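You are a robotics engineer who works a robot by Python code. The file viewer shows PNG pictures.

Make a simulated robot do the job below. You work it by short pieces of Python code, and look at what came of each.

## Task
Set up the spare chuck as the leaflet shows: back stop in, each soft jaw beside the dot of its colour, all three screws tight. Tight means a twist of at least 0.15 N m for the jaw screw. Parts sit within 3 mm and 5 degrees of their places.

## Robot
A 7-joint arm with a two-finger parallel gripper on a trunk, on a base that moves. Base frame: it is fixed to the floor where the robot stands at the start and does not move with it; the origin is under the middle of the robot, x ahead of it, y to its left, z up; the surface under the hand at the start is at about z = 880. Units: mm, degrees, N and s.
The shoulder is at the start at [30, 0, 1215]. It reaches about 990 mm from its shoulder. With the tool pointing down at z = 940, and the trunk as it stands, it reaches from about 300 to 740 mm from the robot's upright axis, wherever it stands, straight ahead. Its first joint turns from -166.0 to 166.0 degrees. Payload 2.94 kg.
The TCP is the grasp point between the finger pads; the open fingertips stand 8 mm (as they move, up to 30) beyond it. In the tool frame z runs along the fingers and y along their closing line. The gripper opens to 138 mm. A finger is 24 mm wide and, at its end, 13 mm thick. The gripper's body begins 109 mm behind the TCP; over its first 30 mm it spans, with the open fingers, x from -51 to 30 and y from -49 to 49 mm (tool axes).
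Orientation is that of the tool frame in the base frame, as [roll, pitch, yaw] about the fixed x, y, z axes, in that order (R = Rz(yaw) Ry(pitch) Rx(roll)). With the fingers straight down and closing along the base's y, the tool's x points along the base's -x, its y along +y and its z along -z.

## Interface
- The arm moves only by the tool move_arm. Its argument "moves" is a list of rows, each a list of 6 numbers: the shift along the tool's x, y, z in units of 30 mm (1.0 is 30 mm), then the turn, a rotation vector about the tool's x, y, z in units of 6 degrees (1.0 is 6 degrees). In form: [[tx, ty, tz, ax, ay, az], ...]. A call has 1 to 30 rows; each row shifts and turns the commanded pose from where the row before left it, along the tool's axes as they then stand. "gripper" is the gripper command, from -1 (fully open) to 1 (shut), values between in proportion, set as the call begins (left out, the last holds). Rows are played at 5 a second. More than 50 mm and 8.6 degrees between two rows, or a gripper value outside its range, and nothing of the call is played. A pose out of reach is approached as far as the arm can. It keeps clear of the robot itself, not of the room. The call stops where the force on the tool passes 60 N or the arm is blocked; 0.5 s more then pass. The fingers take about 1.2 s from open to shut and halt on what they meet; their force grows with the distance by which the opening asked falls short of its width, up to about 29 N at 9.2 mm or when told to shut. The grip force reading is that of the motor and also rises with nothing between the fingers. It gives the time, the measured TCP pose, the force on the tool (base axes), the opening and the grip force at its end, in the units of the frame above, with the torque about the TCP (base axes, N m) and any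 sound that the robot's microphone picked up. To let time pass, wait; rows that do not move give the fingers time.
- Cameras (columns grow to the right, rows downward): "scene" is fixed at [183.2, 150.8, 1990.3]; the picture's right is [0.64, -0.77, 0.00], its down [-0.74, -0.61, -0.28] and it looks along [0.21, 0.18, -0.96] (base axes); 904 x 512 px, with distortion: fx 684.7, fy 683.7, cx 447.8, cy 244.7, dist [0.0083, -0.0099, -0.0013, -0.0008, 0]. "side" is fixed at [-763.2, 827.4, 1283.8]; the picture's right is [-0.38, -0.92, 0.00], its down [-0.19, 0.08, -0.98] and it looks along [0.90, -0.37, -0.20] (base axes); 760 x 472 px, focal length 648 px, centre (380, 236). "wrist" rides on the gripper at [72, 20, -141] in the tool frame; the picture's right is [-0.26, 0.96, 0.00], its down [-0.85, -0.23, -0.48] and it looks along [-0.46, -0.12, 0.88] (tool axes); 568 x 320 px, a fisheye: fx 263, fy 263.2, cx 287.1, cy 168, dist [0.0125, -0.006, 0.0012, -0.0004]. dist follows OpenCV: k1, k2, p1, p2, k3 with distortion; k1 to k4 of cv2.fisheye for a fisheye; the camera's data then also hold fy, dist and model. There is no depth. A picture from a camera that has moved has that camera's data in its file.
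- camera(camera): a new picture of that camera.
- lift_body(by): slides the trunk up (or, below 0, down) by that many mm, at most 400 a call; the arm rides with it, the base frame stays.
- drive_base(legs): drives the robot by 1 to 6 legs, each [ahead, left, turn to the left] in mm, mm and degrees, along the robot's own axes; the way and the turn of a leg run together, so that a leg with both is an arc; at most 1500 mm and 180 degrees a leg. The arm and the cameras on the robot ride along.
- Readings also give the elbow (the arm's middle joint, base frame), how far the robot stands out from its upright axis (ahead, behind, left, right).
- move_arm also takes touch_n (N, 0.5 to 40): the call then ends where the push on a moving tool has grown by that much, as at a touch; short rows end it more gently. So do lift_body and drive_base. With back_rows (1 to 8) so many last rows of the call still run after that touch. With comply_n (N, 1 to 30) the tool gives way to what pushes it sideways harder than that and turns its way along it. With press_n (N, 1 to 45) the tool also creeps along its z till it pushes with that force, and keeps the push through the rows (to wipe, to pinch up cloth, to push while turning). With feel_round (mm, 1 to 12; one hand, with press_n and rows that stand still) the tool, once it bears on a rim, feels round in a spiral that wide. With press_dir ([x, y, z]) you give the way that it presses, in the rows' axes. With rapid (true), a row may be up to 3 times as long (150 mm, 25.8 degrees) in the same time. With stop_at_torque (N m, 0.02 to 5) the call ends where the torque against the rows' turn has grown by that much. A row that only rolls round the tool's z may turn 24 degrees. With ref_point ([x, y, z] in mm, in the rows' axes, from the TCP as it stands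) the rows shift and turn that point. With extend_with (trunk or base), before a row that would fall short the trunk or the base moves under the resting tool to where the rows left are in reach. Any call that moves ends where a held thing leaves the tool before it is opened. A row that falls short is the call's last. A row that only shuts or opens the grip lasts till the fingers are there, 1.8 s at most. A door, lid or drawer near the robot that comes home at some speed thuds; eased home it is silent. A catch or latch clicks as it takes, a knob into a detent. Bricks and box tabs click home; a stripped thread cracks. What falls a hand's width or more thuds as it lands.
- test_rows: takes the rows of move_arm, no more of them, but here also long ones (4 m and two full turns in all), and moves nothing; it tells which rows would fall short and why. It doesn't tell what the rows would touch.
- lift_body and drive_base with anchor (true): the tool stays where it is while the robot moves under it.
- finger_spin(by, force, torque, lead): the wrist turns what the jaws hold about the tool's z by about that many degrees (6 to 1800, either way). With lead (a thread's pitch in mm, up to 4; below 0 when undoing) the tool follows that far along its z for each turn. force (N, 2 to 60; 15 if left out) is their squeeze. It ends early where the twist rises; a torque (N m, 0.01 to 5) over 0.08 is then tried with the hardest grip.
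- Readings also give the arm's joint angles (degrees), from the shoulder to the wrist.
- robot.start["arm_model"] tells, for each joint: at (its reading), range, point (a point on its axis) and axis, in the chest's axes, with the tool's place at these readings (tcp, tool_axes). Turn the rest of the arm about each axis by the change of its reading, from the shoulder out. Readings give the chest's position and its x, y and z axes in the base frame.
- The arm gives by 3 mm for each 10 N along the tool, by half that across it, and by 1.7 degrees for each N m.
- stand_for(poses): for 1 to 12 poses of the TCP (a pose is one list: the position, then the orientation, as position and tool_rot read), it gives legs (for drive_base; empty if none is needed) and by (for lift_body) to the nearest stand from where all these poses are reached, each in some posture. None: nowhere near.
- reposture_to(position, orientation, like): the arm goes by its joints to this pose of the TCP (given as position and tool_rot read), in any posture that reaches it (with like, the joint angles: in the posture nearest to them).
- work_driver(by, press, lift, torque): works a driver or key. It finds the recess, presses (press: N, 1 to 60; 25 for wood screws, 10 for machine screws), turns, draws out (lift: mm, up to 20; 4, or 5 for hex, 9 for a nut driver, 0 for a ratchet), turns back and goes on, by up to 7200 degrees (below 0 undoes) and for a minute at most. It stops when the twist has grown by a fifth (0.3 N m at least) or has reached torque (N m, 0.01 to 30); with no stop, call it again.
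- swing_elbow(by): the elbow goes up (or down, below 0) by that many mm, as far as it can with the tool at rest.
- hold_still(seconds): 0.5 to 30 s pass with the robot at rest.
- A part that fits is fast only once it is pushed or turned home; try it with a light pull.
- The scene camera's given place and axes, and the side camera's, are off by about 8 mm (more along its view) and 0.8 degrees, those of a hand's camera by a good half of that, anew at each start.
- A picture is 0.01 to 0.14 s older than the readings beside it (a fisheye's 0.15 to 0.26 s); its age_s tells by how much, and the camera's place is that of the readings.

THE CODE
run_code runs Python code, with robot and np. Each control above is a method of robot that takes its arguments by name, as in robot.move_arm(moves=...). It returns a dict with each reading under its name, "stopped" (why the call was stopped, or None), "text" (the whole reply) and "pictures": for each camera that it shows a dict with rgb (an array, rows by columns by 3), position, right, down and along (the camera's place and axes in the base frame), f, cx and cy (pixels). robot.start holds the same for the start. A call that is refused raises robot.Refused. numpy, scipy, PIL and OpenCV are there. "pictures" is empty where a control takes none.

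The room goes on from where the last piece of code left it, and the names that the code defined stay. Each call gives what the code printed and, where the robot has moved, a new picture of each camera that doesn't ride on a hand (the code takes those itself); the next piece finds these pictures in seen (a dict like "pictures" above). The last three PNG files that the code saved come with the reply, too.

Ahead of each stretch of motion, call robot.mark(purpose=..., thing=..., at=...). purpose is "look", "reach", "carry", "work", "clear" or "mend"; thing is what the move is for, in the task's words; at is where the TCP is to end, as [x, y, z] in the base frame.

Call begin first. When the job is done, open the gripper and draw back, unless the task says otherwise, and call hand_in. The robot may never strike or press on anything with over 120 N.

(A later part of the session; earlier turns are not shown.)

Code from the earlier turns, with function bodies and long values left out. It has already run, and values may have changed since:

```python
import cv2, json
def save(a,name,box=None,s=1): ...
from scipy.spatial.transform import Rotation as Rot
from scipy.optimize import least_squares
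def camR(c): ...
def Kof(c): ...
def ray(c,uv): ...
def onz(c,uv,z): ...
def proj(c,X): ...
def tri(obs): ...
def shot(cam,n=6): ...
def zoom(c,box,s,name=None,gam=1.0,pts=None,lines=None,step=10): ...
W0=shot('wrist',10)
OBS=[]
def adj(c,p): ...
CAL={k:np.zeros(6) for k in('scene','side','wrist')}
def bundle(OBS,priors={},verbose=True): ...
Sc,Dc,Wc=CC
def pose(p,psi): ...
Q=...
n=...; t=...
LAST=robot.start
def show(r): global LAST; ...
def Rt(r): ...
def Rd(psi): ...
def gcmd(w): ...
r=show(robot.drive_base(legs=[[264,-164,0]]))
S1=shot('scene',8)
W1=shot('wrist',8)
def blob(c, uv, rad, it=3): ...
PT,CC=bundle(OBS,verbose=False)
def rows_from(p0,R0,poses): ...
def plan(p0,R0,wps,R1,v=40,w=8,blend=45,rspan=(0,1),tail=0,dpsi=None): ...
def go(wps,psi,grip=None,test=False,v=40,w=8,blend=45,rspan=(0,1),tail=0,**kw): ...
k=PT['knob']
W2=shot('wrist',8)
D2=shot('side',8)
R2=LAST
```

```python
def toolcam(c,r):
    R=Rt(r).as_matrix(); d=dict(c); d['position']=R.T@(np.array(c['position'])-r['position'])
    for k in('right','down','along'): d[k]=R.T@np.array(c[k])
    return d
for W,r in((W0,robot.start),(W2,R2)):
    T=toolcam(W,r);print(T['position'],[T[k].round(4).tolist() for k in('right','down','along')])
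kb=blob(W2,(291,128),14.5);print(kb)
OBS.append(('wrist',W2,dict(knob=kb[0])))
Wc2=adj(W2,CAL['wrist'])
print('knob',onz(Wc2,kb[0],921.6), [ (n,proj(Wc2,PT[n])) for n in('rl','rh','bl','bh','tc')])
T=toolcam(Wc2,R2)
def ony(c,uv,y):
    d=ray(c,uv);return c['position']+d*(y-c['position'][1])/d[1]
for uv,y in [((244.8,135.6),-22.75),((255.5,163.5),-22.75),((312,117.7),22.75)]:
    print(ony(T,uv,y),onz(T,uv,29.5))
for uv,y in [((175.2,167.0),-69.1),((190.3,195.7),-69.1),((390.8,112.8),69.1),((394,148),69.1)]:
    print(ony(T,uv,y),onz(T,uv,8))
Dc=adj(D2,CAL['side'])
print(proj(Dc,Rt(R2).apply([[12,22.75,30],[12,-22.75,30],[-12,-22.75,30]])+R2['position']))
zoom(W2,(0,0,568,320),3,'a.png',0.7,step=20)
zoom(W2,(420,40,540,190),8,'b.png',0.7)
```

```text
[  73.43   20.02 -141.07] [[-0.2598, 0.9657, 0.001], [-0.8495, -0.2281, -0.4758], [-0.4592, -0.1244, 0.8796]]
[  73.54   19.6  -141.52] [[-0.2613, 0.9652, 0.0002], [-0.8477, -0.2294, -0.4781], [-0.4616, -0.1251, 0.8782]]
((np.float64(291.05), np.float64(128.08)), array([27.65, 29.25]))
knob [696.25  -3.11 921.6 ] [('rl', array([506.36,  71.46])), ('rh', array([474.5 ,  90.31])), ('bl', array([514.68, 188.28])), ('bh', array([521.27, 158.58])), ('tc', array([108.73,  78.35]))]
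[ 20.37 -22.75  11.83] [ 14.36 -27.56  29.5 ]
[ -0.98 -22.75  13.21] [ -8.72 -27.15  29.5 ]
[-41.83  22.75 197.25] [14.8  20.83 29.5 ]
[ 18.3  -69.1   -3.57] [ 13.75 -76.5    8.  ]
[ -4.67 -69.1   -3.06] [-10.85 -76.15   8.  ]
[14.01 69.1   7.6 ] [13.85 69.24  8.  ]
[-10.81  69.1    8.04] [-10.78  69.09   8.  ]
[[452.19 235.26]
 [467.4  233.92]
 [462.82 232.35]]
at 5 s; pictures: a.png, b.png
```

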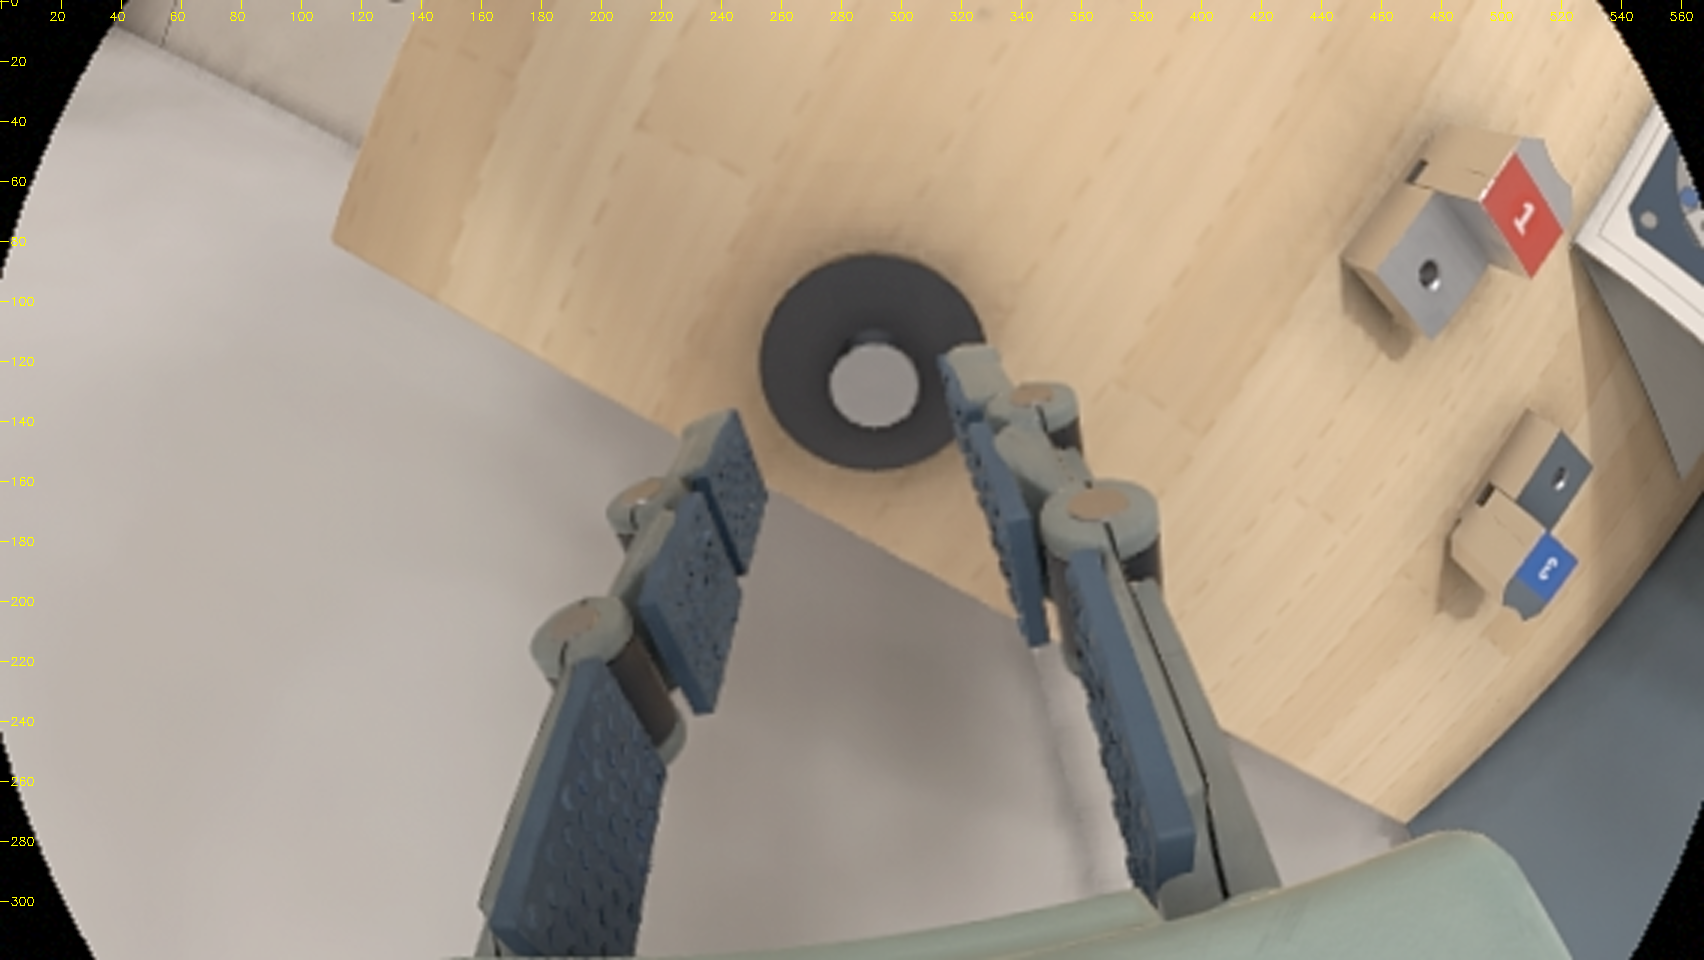

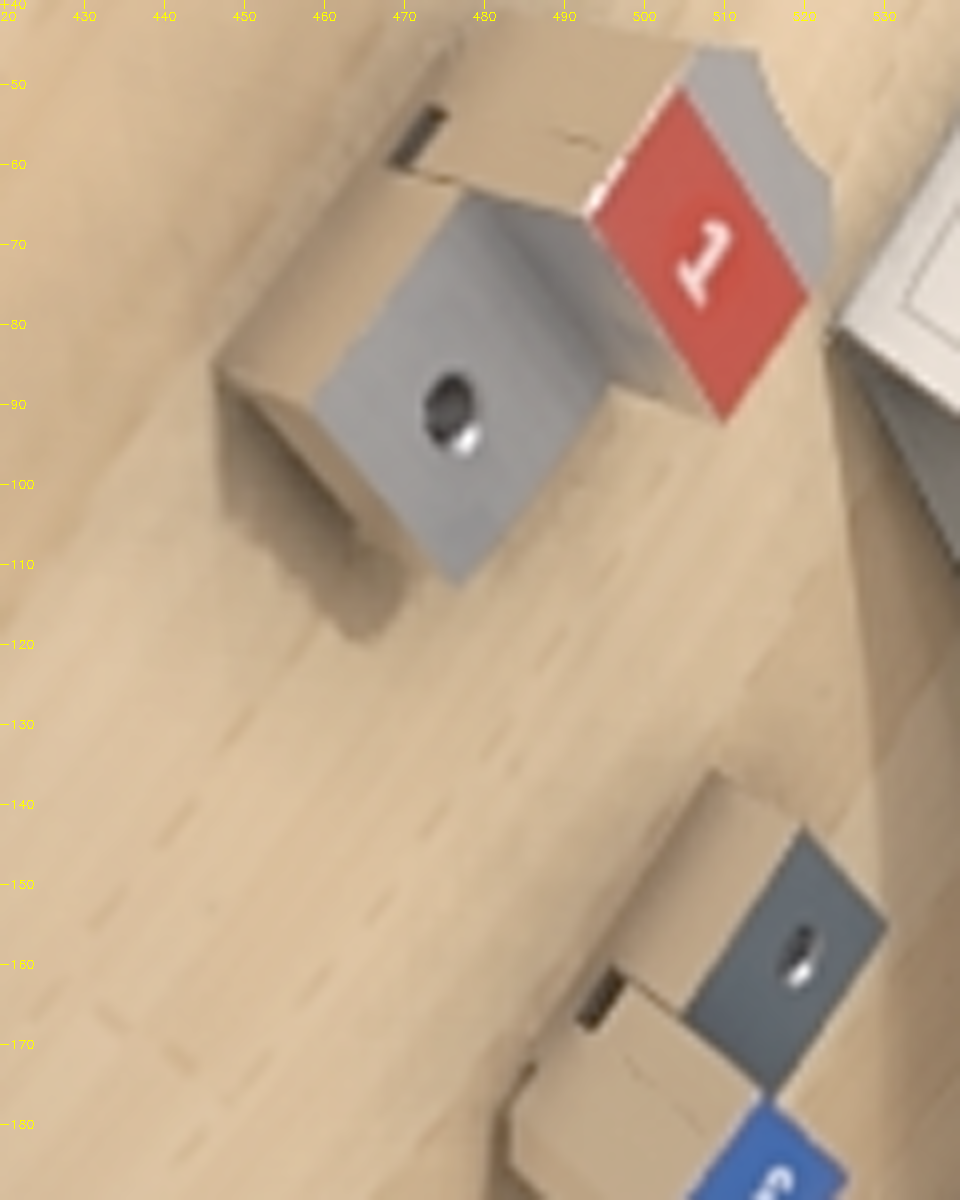

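```python
OBS[-1][2].update(rl=(507.0,71.6),rh=(475.9,91.0),bh=(519.4,158.9),bl=(515.0,188.6),tc=(109.8,79.3))
OBS[-1][2].pop('bl')
T0=toolcam(W0,robot.start);T2=toolcam(W2,R2)
TN=dict(T0);TN['position']=np.array([72.4,19.6,-141.2])
for k in('right','down','along'): TN[k]=(T0[k]+T2[k])/2
TN['right'],TN['down'],TN['along']=camR(TN).T
def tcp_of(W):
    R=camR(W)@camR(TN).T; return np.array(W['position'])-R@TN['position'],Rot.from_matrix(R)
for W in(W0,W1,W2): p,R=tcp_of(W);print(p,R.as_euler('xyz',degrees=True))
FING=[(69.1,3,8,1,{(1,-1):(175.2,167.0),(-1,-1):(190.3,195.7),(1,1):(390.8,112.8),(-1,1):(394,148)}),
      (22.75,2,28.5,1.5,{(1,-1):(244.8,135.6),(-1,-1):(255.5,163.5),(1,1):(312,117.7)})]
def bundle(OBS,priors={},verbose=True):
    names=sorted({n for _,_,o in OBS for n in o if sum(n in q for _,_,q in OBS)>=2})
    X0=np.array([tri([(c,np.array(o[n])) for _,c,o in OBS if n in o])[0] for n in names])
    kinds=['scene','side','wrist']; nO=len(OBS); nF=2*len(FING)+1
    def cams(x):
        return [adj(adj(c,x[6*kinds.index(k):6*kinds.index(k)+6]),x[18+6*i:24+6*i]) for i,(k,c,o) in enumerate(OBS)]
    def res(x,rep=False):
        X=x[18+6*nO+nF:].reshape(-1,3); r=[]; F=x[18+6*nO:18+6*nO+nF]
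        for i,(cc,(k,c,o)) in enumerate(zip(cams(x),OBS)):
            ns=[n for n in o if n in names]
            e=proj(cc,X[[names.index(n) for n in ns]])-np.array([o[n] for n in ns])
            if rep: print(k,i,'rms',np.sqrt((e**2).mean()).round(2),x[18+6*i:24+6*i],{n:q.round(1).tolist() for n,q in zip(ns,e) if np.abs(q).max()>0.7})
            r.append(e.ravel()/0.35)
            r.append(x[18+6*i:24+6*i]/(np.array([.4,.4,.4,.07,.07,.07]) if k=='wrist' else 1e-3))
        Tc=adj(TN,x[12:18])
        for j,(hw,sw,zt,sz,o) in enumerate(FING):
            e=proj(Tc,[[a*(12+F[-1]),b*(hw+F[2*j]),zt+F[2*j+1]] for a,b in o])-np.array(list(o.values()))
            if rep: print('finger',e.ravel(),F)
            r.append(e.ravel()/.5); r.append([F[2*j]/sw,F[2*j+1]/sz])
        r.append([F[-1]/.5])
        r.append(x[0:6]/[5,5,10,.5,.5,.5]);r.append(x[6:12]/[5,5,10,.5,.5,.5]);r.append(x[12:18]/[3,3,4,.3,.3,.3])
        for n,(v,s) in priors.items():
            if n in names: r.append((X[names.index(n)]-v)/s)
        return np.concatenate(r)
    s=least_squares(res,np.r_[np.zeros(18+6*nO+nF),X0.ravel()],loss='soft_l1',f_scale=2,x_scale='jac')
    if verbose: res(s.x,True)
    cov=np.linalg.inv(s.jac.T@s.jac); sd=np.sqrt(np.diag(cov))
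    for i,k in enumerate(kinds):
        CAL[k]=s.x[6*i:6*i+6]
        if verbose: print(k,CAL[k],sd[6*i:6*i+6])
    PT=dict(zip(names,s.x[18+6*nO+nF:].reshape(-1,3)))
    if verbose:
        for n,q in zip(names,sd[18+6*nO+nF:].reshape(-1,3)): print(n,PT[n],q)
    return PT,cams(s.x)
PT,CC=bundle(OBS)
```

```text
[ 413.18  247.87 1213.66] [179.9   -0.08 179.94]
[ 676.87   85.12 1215.04] [179.98  -0.12 179.89]
[694.45  -5.55 985.83] [180.    -0.22 179.96]
scene 0 rms 0.09 [-0. -0.  0.  0.  0. -0.] {}
side 1 rms 0.1 [-0. -0. -0.  0.  0.  0.] {}
wrist 2 rms 0.12 [ 0.01  0.06 -0.   -0.02  0.01 -0.04] {}
wrist 3 rms 0.13 [ 0.07 -0.    0.01 -0.    0.02 -0.  ] {}
wrist 4 rms 0.11 [-0.09 -0.05 -0.    0.01 -0.01  0.03] {}
finger [ 0.18 -0.07 -0.34 -0.11 -0.12  0.18  0.   -0.24] [ 1.66 -1.02  1.08  2.07 -0.12]
finger [ 0.17 -0.52 -0.    0.78  0.12  0.12] [ 1.66 -1.02  1.08  2.07 -0.12]
scene [-1.16 -0.14 15.27  0.06  0.19 -0.23] [3.17 3.11 3.59 0.18 0.17 0.09]
side [-0.64 -2.26 -8.96  0.21  0.09  0.28] [2.59 4.2  4.97 0.16 0.1  0.21]
wrist [ 2.28  1.06  4.01 -0.36  0.28  0.03] [0.48 0.61 3.03 0.13 0.14 0.1 ]
A [358.16 453.84 972.94] [1.48 1.14 2.93]
B [322.18 337.76 973.23] [1.43 0.93 2.86]
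C [440.62 364.27 973.15] [1.43 0.93 2.96]
bBL [235.85 398.21 900.  ] [1.66 1.23 2.94]
bBR [375.79 246.66 898.72] [1.42 0.91 2.93]
bTL [370.99 522.77 900.7 ] [1.67 1.38 3.11]
bTR [509.47 370.69 901.44] [ 4.93  3.11 14.48]
bh [805.11 271.44 906.2 ] [1.66 1.01 3.13]
bl [830.28 250.03 927.03] [2.06 0.96 3.48]
bore [373.62 384.6  972.5 ] [1.43 0.99 2.91]
d1 [455.8  417.6  973.16] [2.38 2.39 7.23]
d2 [304.44 440.43 973.06] [1.56 1.17 2.92]
d3 [360.45 298.18 973.51] [1.39 0.86 2.87]
h1 [434.16 440.83 982.76] [1.91 2.13 5.71]
h2 [294.88 410.04 982.65] [1.54 1.11 2.88]
h3 [391.33 304.82 983.72] [1.89 1.27 8.62]
knob [698.83  -0.23 918.97] [1.47 0.71 3.15]
ks [ 65.07 591.06 899.44] [2.12 1.77 3.1 ]
kt [-23.54 633.35 898.93] [2.39 1.96 3.17]
rb [126.97 740.36 886.01] [2.19 2.09 3.3 ]
rh [706.45 188.92 904.66] [1.47 0.86 3.02]
rl [684.81 214.06 926.7 ] [1.43 0.83 2.97]
s1 [151.02 714.92 917.55] [2.07 1.98 3.22]
s2 [179.85 684.03 917.55] [1.98 1.87 3.19]
s3 [208.86 653.02 917.14] [1.91 1.77 3.15]
tc [ 601.68 -172.76  879.43] [1.43 1.11 3.04]
yh [267.88 560.35 904.16] [1.76 1.51 3.08]
yl [296.93 577.45 925.96] [1.72 1.51 3.09]
at 5 s; pictures: none, as the robot has not moved
```

```python
def cur():
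    return tcp_of(robot.camera(camera='wrist')['pictures']['wrist'])
def go(wps,psi,grip=None,test=False,v=40,w=8,blend=45,rspan=(0,1),tail=0,head=0,**kw):
    R1=psi if isinstance(psi,Rot) else Rd(psi)
    p0,R0=cur()
    rows=[[0.]*6]*head+plan(p0,R0,wps,R1,v,w,blend,rspan,tail)
    if test: print(len(rows),robot.test_rows(moves=rows[:30])['text']); return
    assert len(rows)<=30,len(rows)
    if grip is not None: kw['gripper']=gcmd(grip)
    r=show(robot.move_arm(moves=rows,**kw))
    p,R=cur();print('    cam-tcp',p,'err',p-np.array(wps[-1]),'rot err',np.degrees((R*R1.inv()).as_rotvec()))
    return r
def grip(w,n=1): return show(robot.move_arm(moves=[[0.]*6]*n,gripper=gcmd(w)))
k=PT['knob']
go([(k[0],k[1],936)],180,v=25)
grip(0)
W3=shot('wrist',6)
zoom(W3,(130,20,450,260),4,'a.png',0.7,step=20)
```

```text
pos [697.7, 0.1, 935.4] rot [-179.8, 0.3, -179.8] F [0.0, 1.0, 0.0] T [-0.01, 0.01, -0.02] w 45.5 ff 0.0 stopped None t 5.7
    joint angles: [-18.4, 34.2, 4.5, 116.0, -5.6, 29.7, 26.9] | joints allow a turn about the tool's z of: [200.0, -250.0]
    cam-tcp [698.53   0.24 935.44] err [-0.3   0.46 -0.56] rot err [-0.17 -0.22 -0.04]
pos [698.8, 0.4, 934.9] rot [-179.8, 0.4, -180.0] F [1.7, 1.0, -0.3] T [-0.03, -0.01, 0.02] w 24.3 ff 28.7 stopped None t 6.4
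    mean force: [0.44, 0.56, -0.1] | joint angles: [-18.5, 34.2, 4.4, 115.9, -5.7, 29.7, 27.0] | joints allow a turn about the tool's z of: [200.0, -250.0]
at 6 s; pictures: scene, side, a.png
```

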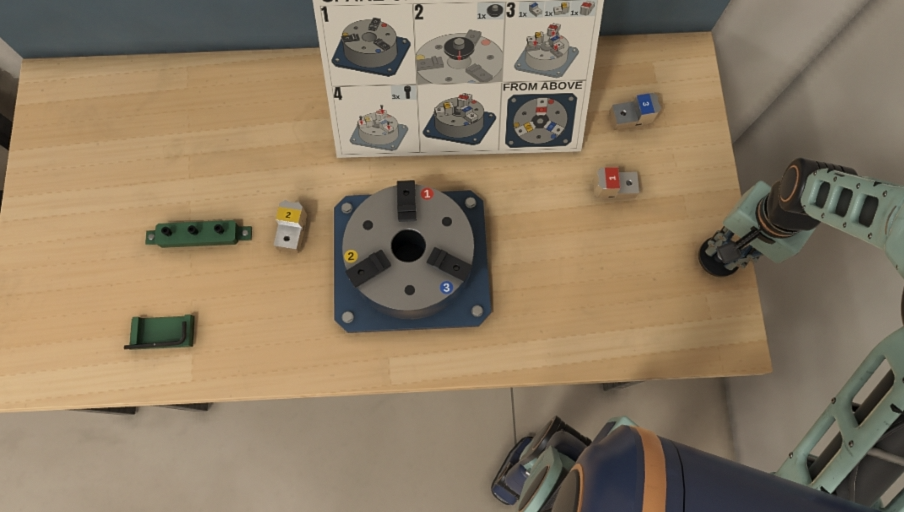

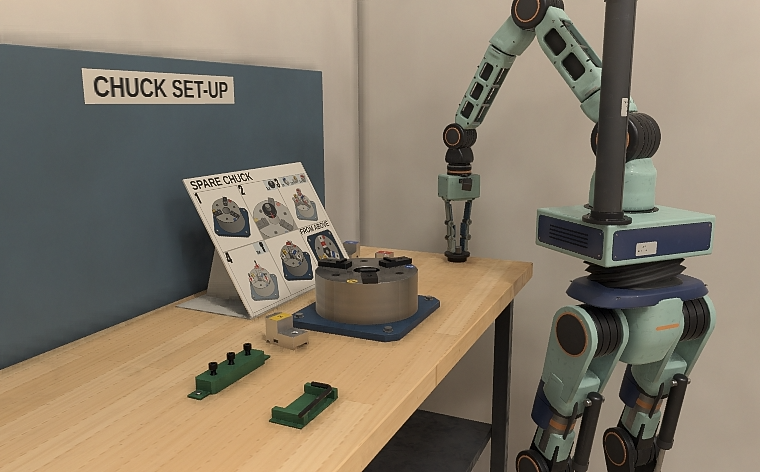

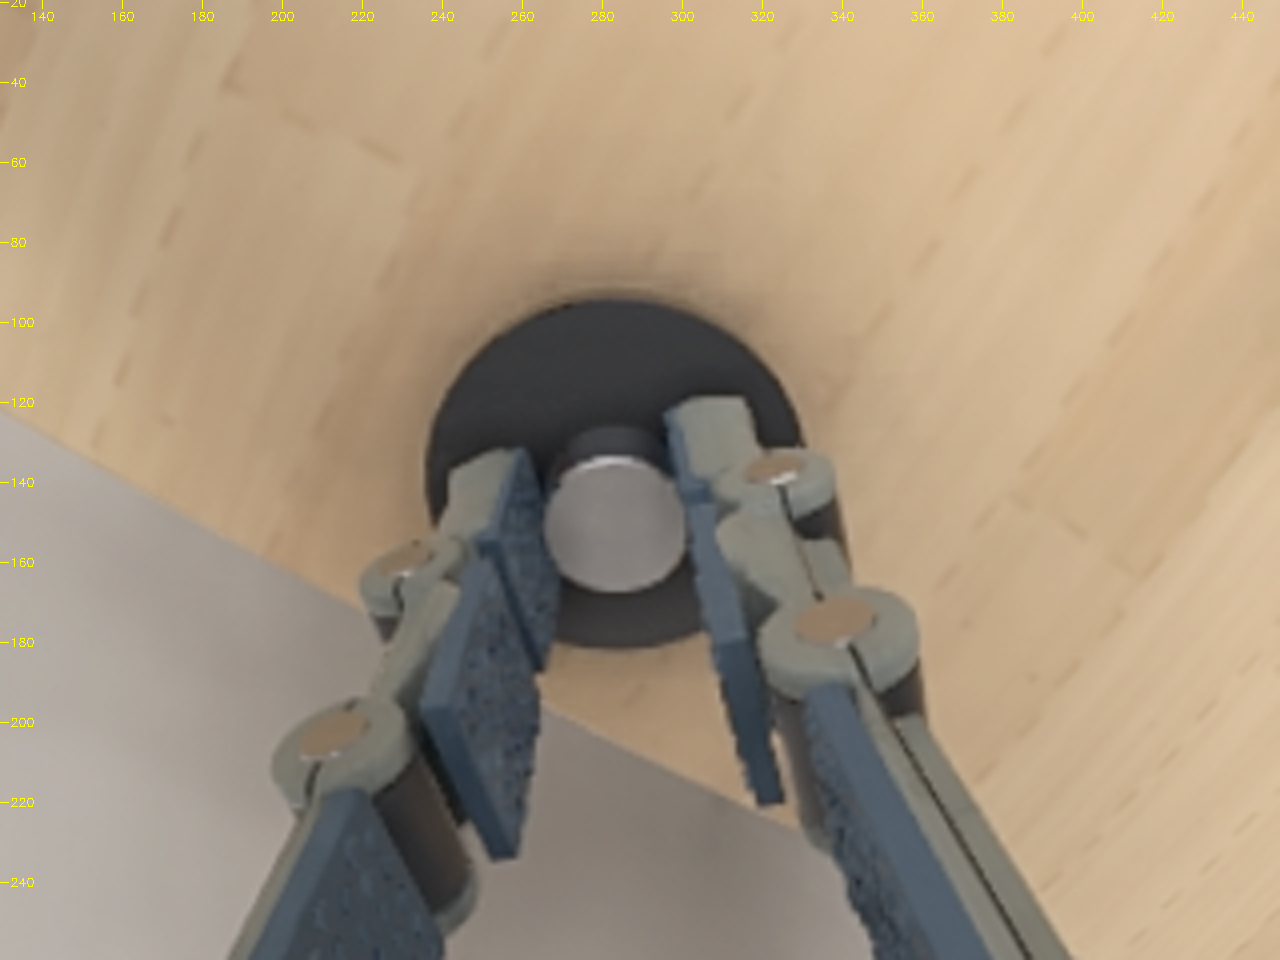

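```python
b=PT['bore']
robot.mark(purpose='carry',thing='back stop',at=[b[0],b[1],1012])
wp=[(k[0],k[1],1000),(b[0]+130,b[1]-150,1080),(b[0],b[1],1080),(b[0],b[1],1045)]
go(wp,222.6,test=True)
go(wp,222.6,rspan=(0.08,0.92))
W4=shot('wrist',8);D4=shot('side',6)
Wc=adj(W4,CAL['wrist'])
ns=['A','B','C','d1','d2','d3','h1','h2','h3','bBL','bBR','bTL','bTR','yh','yl','s1','s2','s3','rh','rl']
print({n:proj(Wc,PT[n]).round(1).tolist() for n in ns})
zoom(W4,(0,0,568,320),3,'a.png',0.7,step=20,pts=[proj(Wc,PT[n]) for n in ns])
zoom(D4,(310,200,430,300),9,'b.png',0.6)
```

```text
18 every row is in reach
pos [373.7, 382.2, 1044.6] rot [-179.9, 0.2, -137.3] F [0.0, 0.4, -5.6] T [-0.02, -0.05, 0.0] w 24.3 ff 28.6 stopped None t 10.5
    joint angles: [-66.3, 38.3, 22.8, 87.5, -16.8, 57.5, 51.0] | joints allow a turn about the tool's z of: [150.0, -250.0]
    cam-tcp [ 371.7   382.34 1045.01] err [-1.92 -2.25  0.01] rot err [-0.1  -0.06 -0.  ]
{'A': [361.2, 145.9], 'B': [261.5, 45.1], 'C': [232.8, 176.6], 'd1': [276.3, 209.2], 'd2': [382.4, 87.7], 'd3': [197.5, 68.1], 'h1': [307.7, 208.3], 'h2': [362.0, 60.2], 'h3': [187.7, 107.5], 'bBL': [358.5, 0.8], 'bBR': [173.7, 54.2], 'bTL': [384.4, 154.6], 'bTR': [227.9, 190.6], 'yh': [451.7, 103.0], 'yl': [456.4, 134.9], 's1': [549.5, 100.2], 's2': [534.1, 103.7], 's3': [516.0, 107.8], 'rh': [100.7, 230.5], 'rl': [106.7, 237.5]}
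at 10 s; pictures: scene, side, a.png, b.png
```

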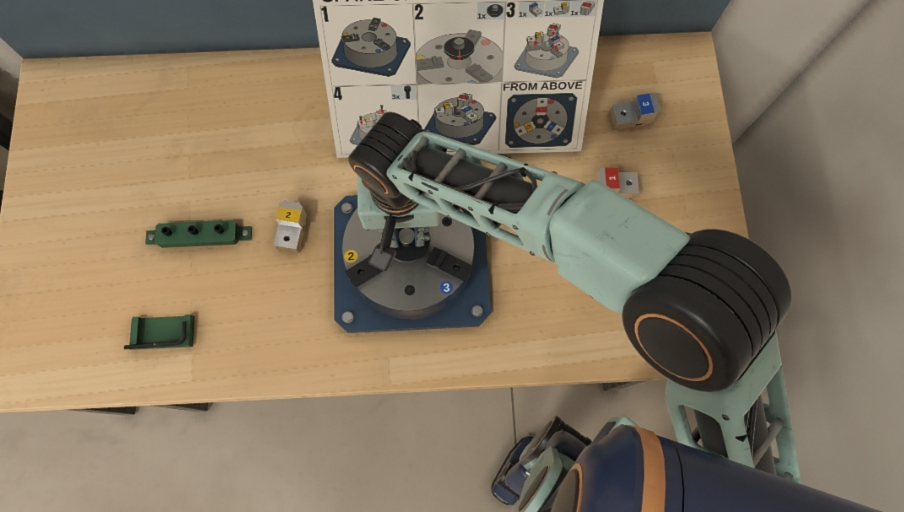

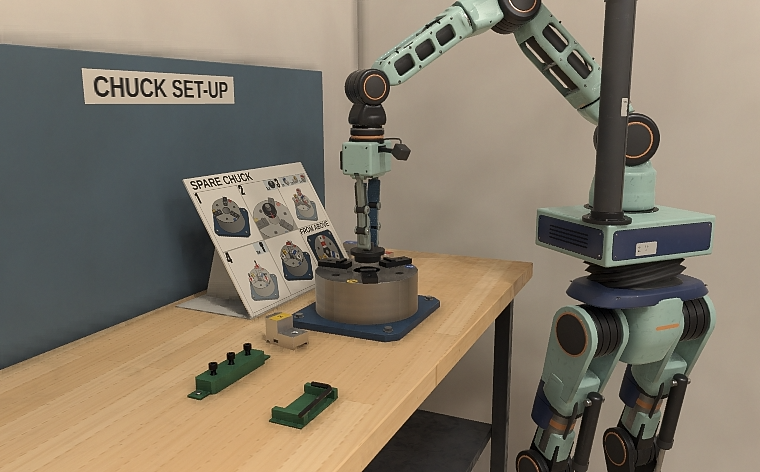

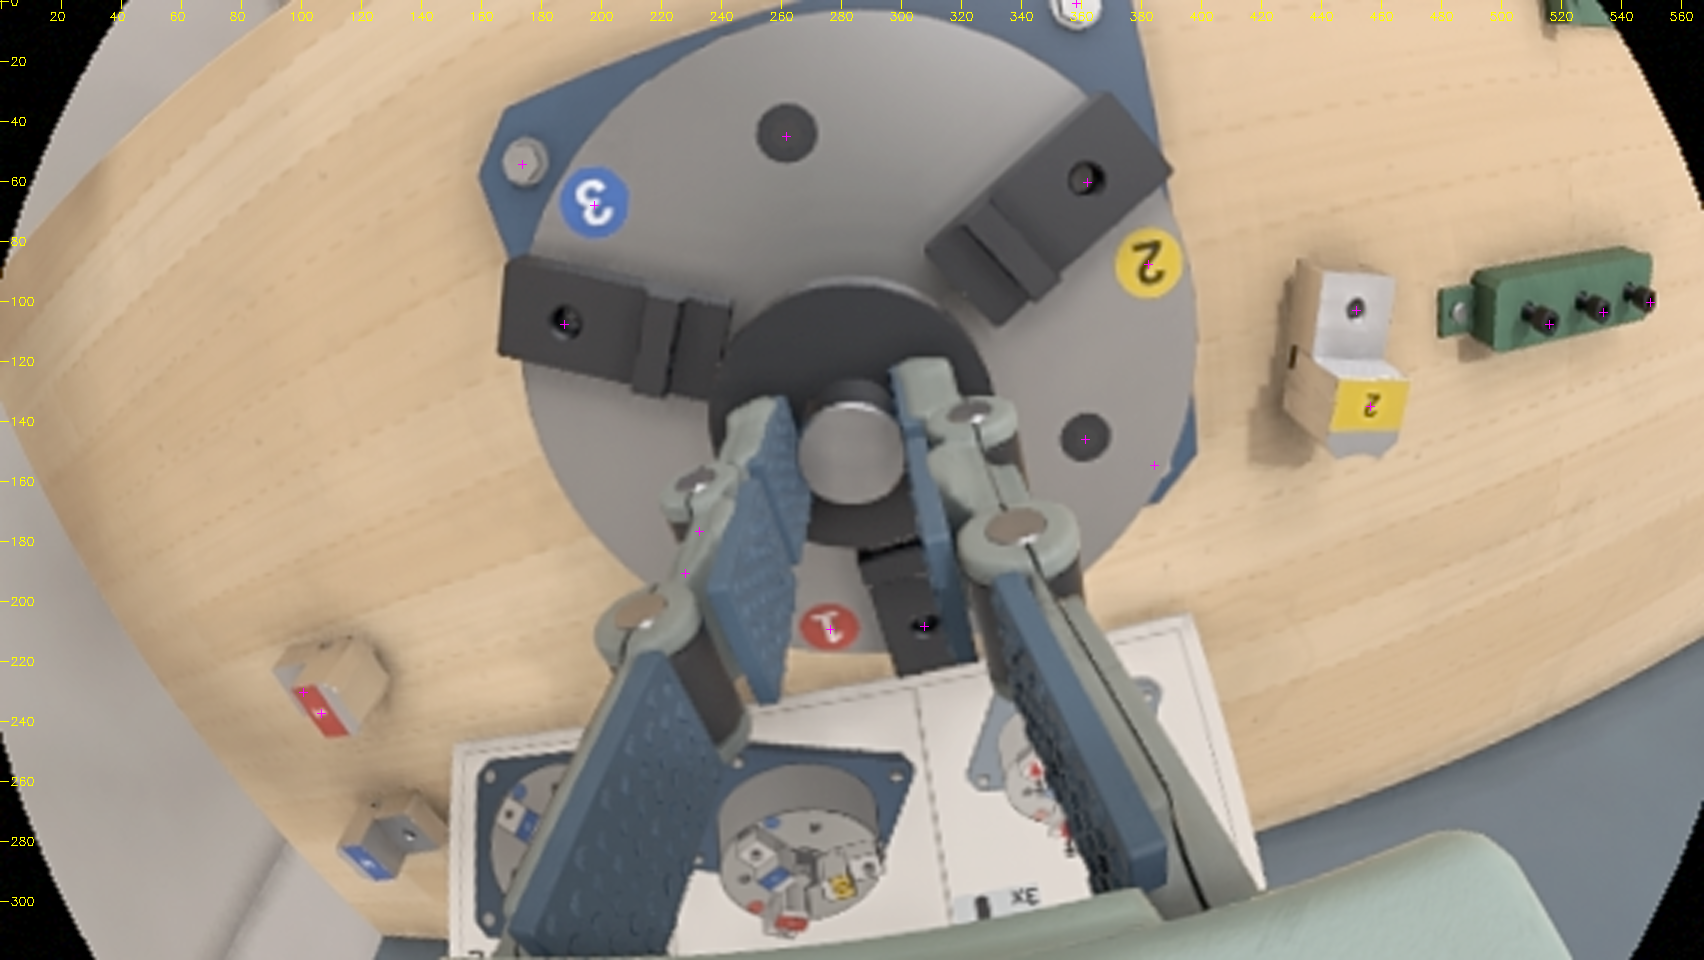

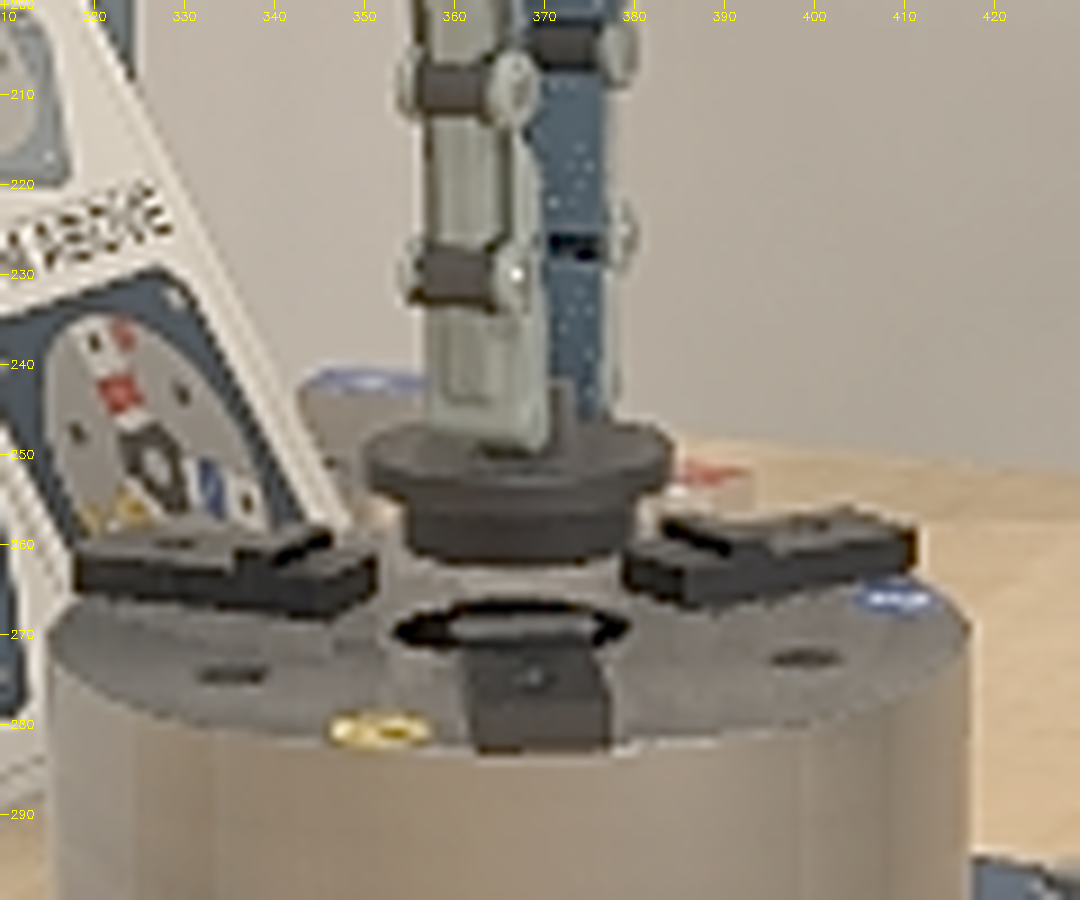

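```python
o={}
for n,rad in dict(A=8.2,B=10,d1=9,d2=11.5,d3=11.7,h2=6.1,h3=5.6).items():
    q=blob(W4,proj(Wc,PT[n]),rad);o[n]=q[0];print(n,np.array(q[0])-proj(Wc,PT[n]),q[1])
kb4=blob(W4,(283.3,150.2),17.3);kb3=blob(W3,(283.3,150.2),17.3);print(kb3,kb4)
zoom(W4,(410,65,568,165),10,'a.png',0.6)
zoom(W4,(290,20,410,120),10,'b.png',0.5)
zoom(W4,(160,75,340,235),8,'c.png',0.5)
```

```text
A [ 0.11 -0.57] [15.6  17.43]
B [ 0.32 -1.12] [19.85 20.6 ]
d1 [-0.    0.85] [14.71 20.56]
d2 [0.53 0.88] [19.23 24.27]
d3 [-2.63 -0.83] [19.29 26.74]
h2 [-0.34 -1.13] [11.72 13.25]
h3 [ 1.02 -1.07] [ 9.57 11.83]
((np.float64(283.35), np.float64(150.74)), array([34.05, 35.49])) ((np.float64(283.53), np.float64(150.74)), array([34.26, 35.58]))
at 10 s; pictures: a.png, b.png, c.png
```

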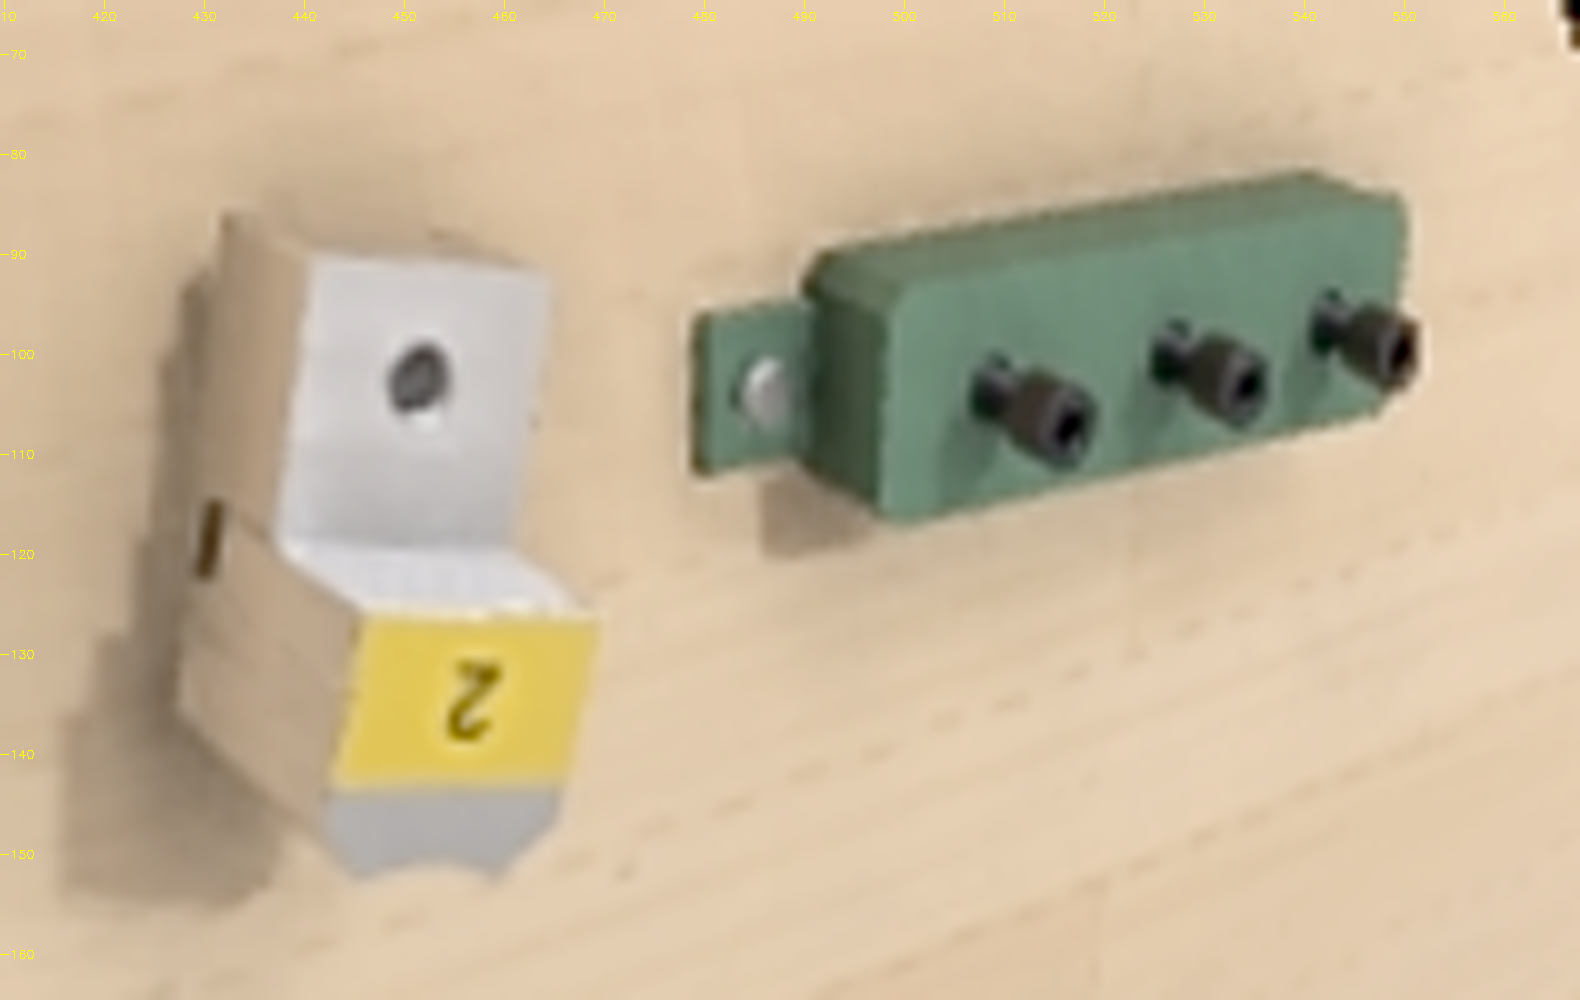

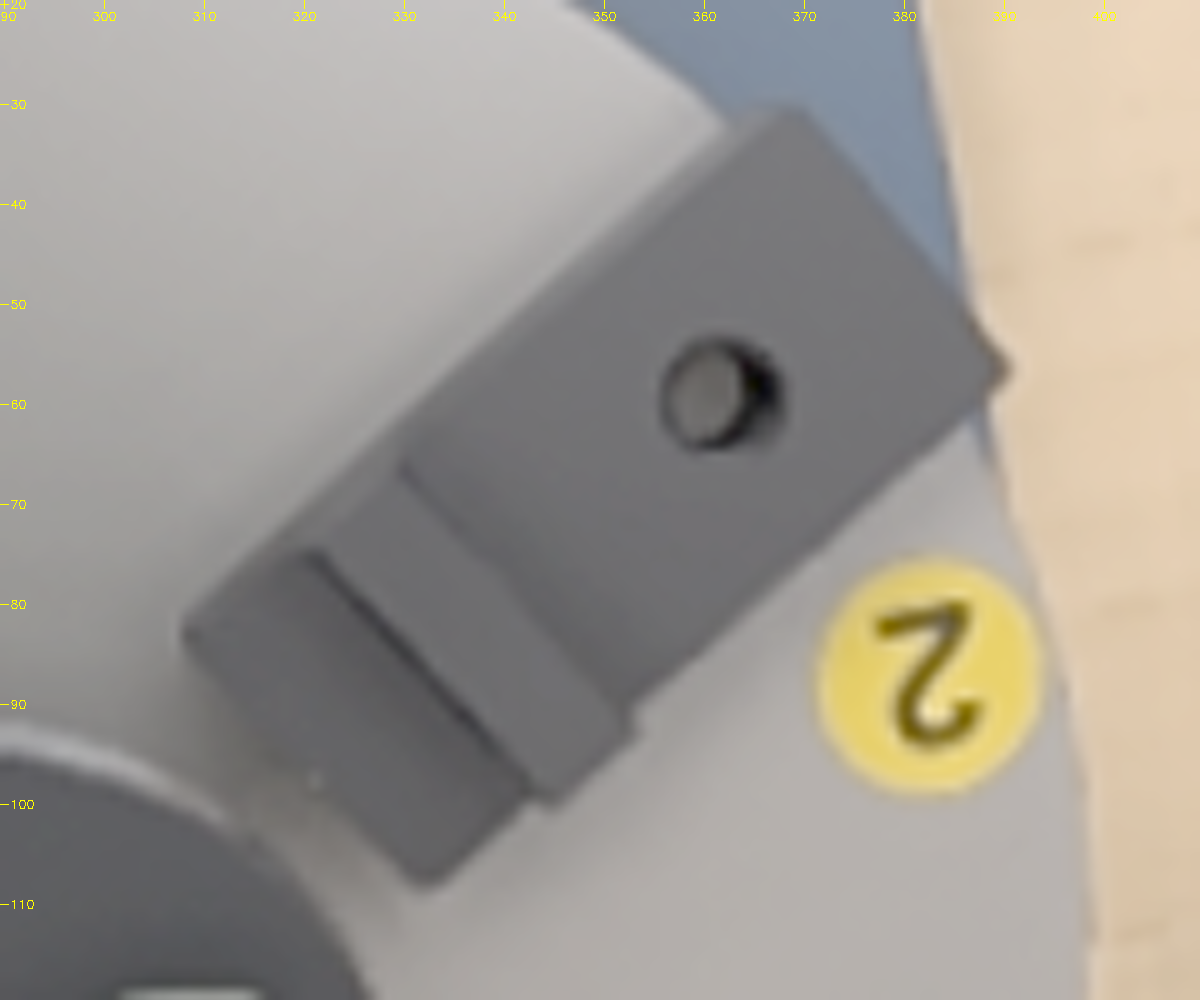

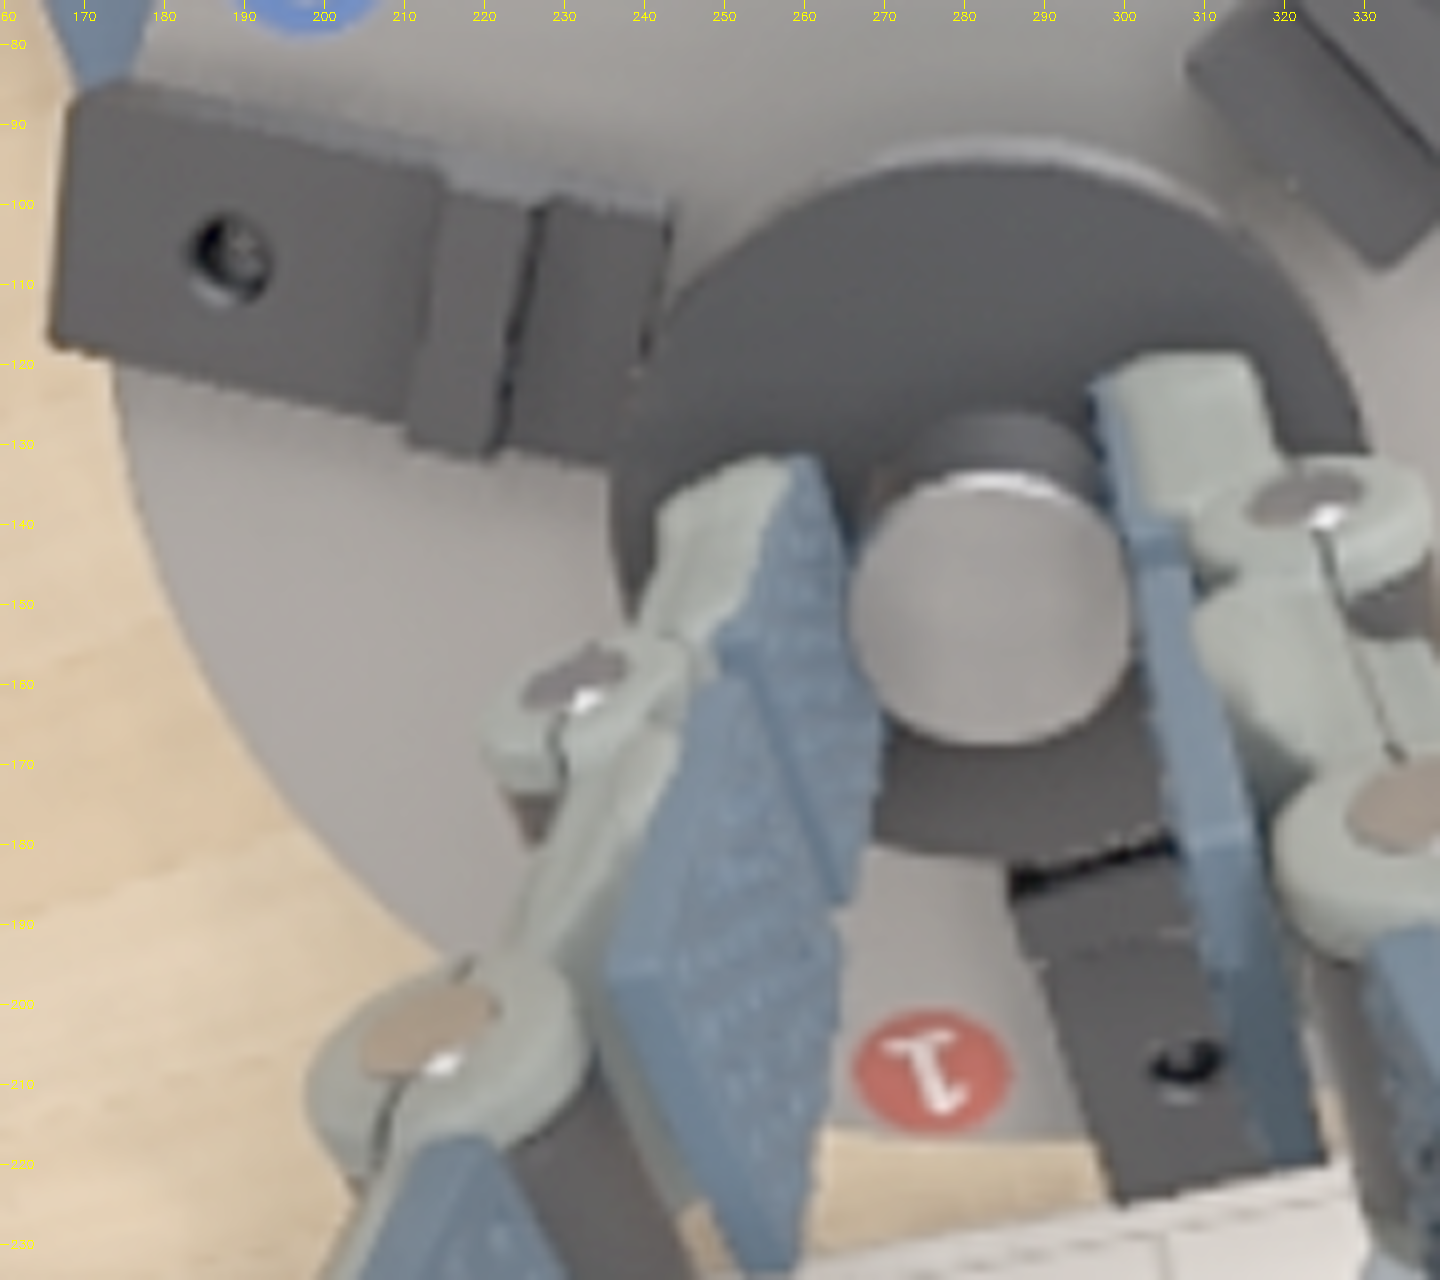

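```python
o.update(d1=(276.1,208.5),d2=(382.4,87.2),d3=(197.7,67.0),h2=(361.8,59.1),h3=(188.2,106.8),h1=(307.6,208.0),yh=(451.5,103.0),yl=(456.4,134.7),s3=(516.3,107.3),s2=(534.0,103.1),s1=(549.3,99.7),bBR=(174.3,53.4))
OBS.append(('wrist',W4,o))
FING.append((12.15,1,30,.7,{(1,-1):(261,131.3),(1,1):(295.6,122.4)}))
PT,CC=bundle(OBS)
Tc=adj(TN,CAL['wrist'])
p3,R3=tcp_of(W3);print(p3)
kt=onz(Tc,kb4[0],p3[2]-PT['knob'][2]);print('knob in tool',kt, 'dia',np.linalg.norm(onz(Tc,(283.5-17.8,150.7),kt[2])-onz(Tc,(283.5+17.8,150.7),kt[2])))
print('centres',PT['bore'],np.mean([PT[n] for n in 'ABC'],0),np.mean([PT[n] for n in('h1','h2','h3')],0),np.mean([PT[n] for n in('d1','d2','d3')],0))
C=np.mean([PT[n] for n in('A','B','C','h1','h2','h3','d1','d2','d3')],0)
for n in('A','B','C','h1','h2','h3','d1','d2','d3'):
    d=PT[n]-C;print(n,np.hypot(*d[:2]).round(2),np.degrees(np.arctan2(d[1],d[0])).round(2)%60)
print([cur()[0] for i in range(3)])
```

```text
scene 0 rms 0.1 [-0.  0.  0.  0.  0. -0.] {}
side 1 rms 0.11 [ 0. -0. -0.  0.  0.  0.] {}
wrist 2 rms 0.13 [-0.04  0.02 -0.06 -0.01  0.   -0.04] {}
wrist 3 rms 0.13 [ 0.09  0.    0.02 -0.    0.02 -0.  ] {}
wrist 4 rms 0.12 [-0.14 -0.13  0.03  0.01 -0.02  0.03] {}
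wrist 5 rms 0.1 [-0.02  0.14  0.02 -0.01 -0.   -0.01] {}
finger [ 0.24 -0.14 -0.34 -0.19 -0.05  0.29  0.05 -0.16] [ 1.57 -0.9   1.06  2.2   0.02 -0.09 -0.15]
finger [ 0.24 -0.52  0.02  0.75  0.22  0.17] [ 1.57 -0.9   1.06  2.2   0.02 -0.09 -0.15]
finger [-0.13 -0.07 -0.12 -0.04] [ 1.57 -0.9   1.06  2.2   0.02 -0.09 -0.15]
scene [-1.18  0.02 15.48  0.04  0.19 -0.27] [2.65 2.9  2.27 0.16 0.14 0.08]
side [ 0.26 -1.1  -9.87  0.23  0.06  0.25] [2.26 3.42 3.89 0.13 0.09 0.19]
wrist [ 2.31  1.13  4.32 -0.31  0.26 -0.03] [0.41 0.5  2.12 0.12 0.12 0.08]
A [357.84 453.73 972.23] [0.98 0.72 2.3 ]
B [321.67 337.52 972.51] [0.88 0.51 2.32]
C [440.35 364.11 972.41] [1.06 0.6  2.37]
bBL [235.44 397.91 899.16] [1.07 0.84 2.4 ]
bBR [375.38 246.45 897.84] [0.93 0.58 2.43]
bTL [370.57 522.61 899.81] [1.21 1.01 2.46]
bTR [509.22 370.57 900.51] [ 4.81  3.08 14.38]
bh [804.87 271.42 905.5 ] [1.41 0.82 2.4 ]
bl [830.08 250.03 926.34] [1.85 0.78 2.84]
bore [373.29 384.42 971.74] [0.99 0.63 2.33]
d1 [455.37 417.22 972.78] [1.25 0.76 2.69]
d2 [304.2  440.28 972.23] [0.94 0.71 2.28]
d3 [360.05 297.89 972.82] [0.9  0.49 2.32]
h1 [433.56 440.3  983.17] [1.21 0.86 2.67]
h2 [294.43 409.64 981.82] [0.92 0.63 2.27]
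h3 [391.26 304.74 982.45] [1.   0.48 2.56]
knob [698.77  -0.37 918.47] [1.17 0.59 2.65]
ks [ 64.45 590.79 898.46] [1.36 1.28 2.4 ]
kt [-24.24 633.05 897.91] [1.57 1.45 2.42]
rb [126.3  740.21 884.95] [1.47 1.61 2.48]
rh [706.23 188.83 904.12] [1.15 0.66 2.37]
rl [684.6  213.98 926.14] [1.1  0.61 2.3 ]
s1 [150.37 714.72 916.4 ] [1.32 1.51 2.39]
s2 [179.11 683.81 916.5 ] [1.26 1.41 2.38]
s3 [208.07 652.89 916.36] [1.2  1.32 2.37]
tc [ 601.64 -173.07  879.07] [1.05 0.96 2.57]
yh [267.79 560.25 903.15] [1.09 1.07 2.38]
yl [296.65 577.39 925.1 ] [1.09 1.09 2.36]
[698.74   0.71 935.31]
knob in tool [-0.53  0.6  16.84] dia 23.14075111450802
centres [373.29 384.42 971.74] [373.29 385.12 972.39] [373.08 384.89 982.48] [373.21 385.13 972.61]
A 70.38 42.599999999999994
B 70.09 42.69
C 70.34 42.69
h1 81.83 42.47
h2 82.51 42.66
h3 82.32 42.68000000000001
d1 88.26 21.38
d2 88.37 21.319999999999993
d3 88.15 21.42
[array([ 371.7 ,  382.34, 1045.01]), array([ 371.7 ,  382.34, 1045.01]), array([ 371.7 ,  382.34, 1045.01])]
at 10 s; pictures: none, as the robot has not moved
```

```python
C=np.array([373.2,385.0,972.4]);ANG=42.63
tg=C-Rd(222.6).apply([kt[0],kt[1],0])
go([(tg[0],tg[1],1033)],222.6,v=12)
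go([(tg[0],tg[1],1008)],222.6,v=4,touch_n=9)
D=shot('side',4);zoom(D,(310,200,430,300),9,'b.png',0.6)
```

```text
pos [374.9, 385.0, 1031.6] rot [179.8, 0.0, -137.3] F [-0.4, 0.0, -5.4] T [0.0, 0.0, 0.0] w 24.3 ff 28.8 stopped None t 11.4
    joint angles: [-66.1, 39.5, 22.5, 87.8, -16.9, 55.9, 50.9] | joints allow a turn about the tool's z of: [150.0, -250.0]
    cam-tcp [ 373.69  383.77 1033.33] err [ 0.48 -0.43  0.33] rot err [ 0.21  0.18 -0.11]
pos [374.2, 384.6, 1024.7] rot [179.7, -0.1, -137.3] F [-0.5, -0.7, -5.4] T [0.0, 0.02, 0.02] w 24.3 ff 29.0 stopped stopped in row 6: the force on the tool changed by as much as was asked; the commanded pose now lies on the row's line, as far along as the tool got t 13.0
    joint angles: [-66.3, 40.2, 22.3, 88.0, -17.1, 55.0, 50.9] | joints allow a turn about the tool's z of: [150.0, -250.0] | stopped in row 6: the force on the tool changed by as much as was asked; the commanded pose now lies on the row's line, as far along as the tool got
    cam-tcp [ 374.4   385.1  1025.54] err [ 1.18  0.9  17.54] rot err [0.22 0.25 0.06]
at 13 s; pictures: scene, side, b.png
```

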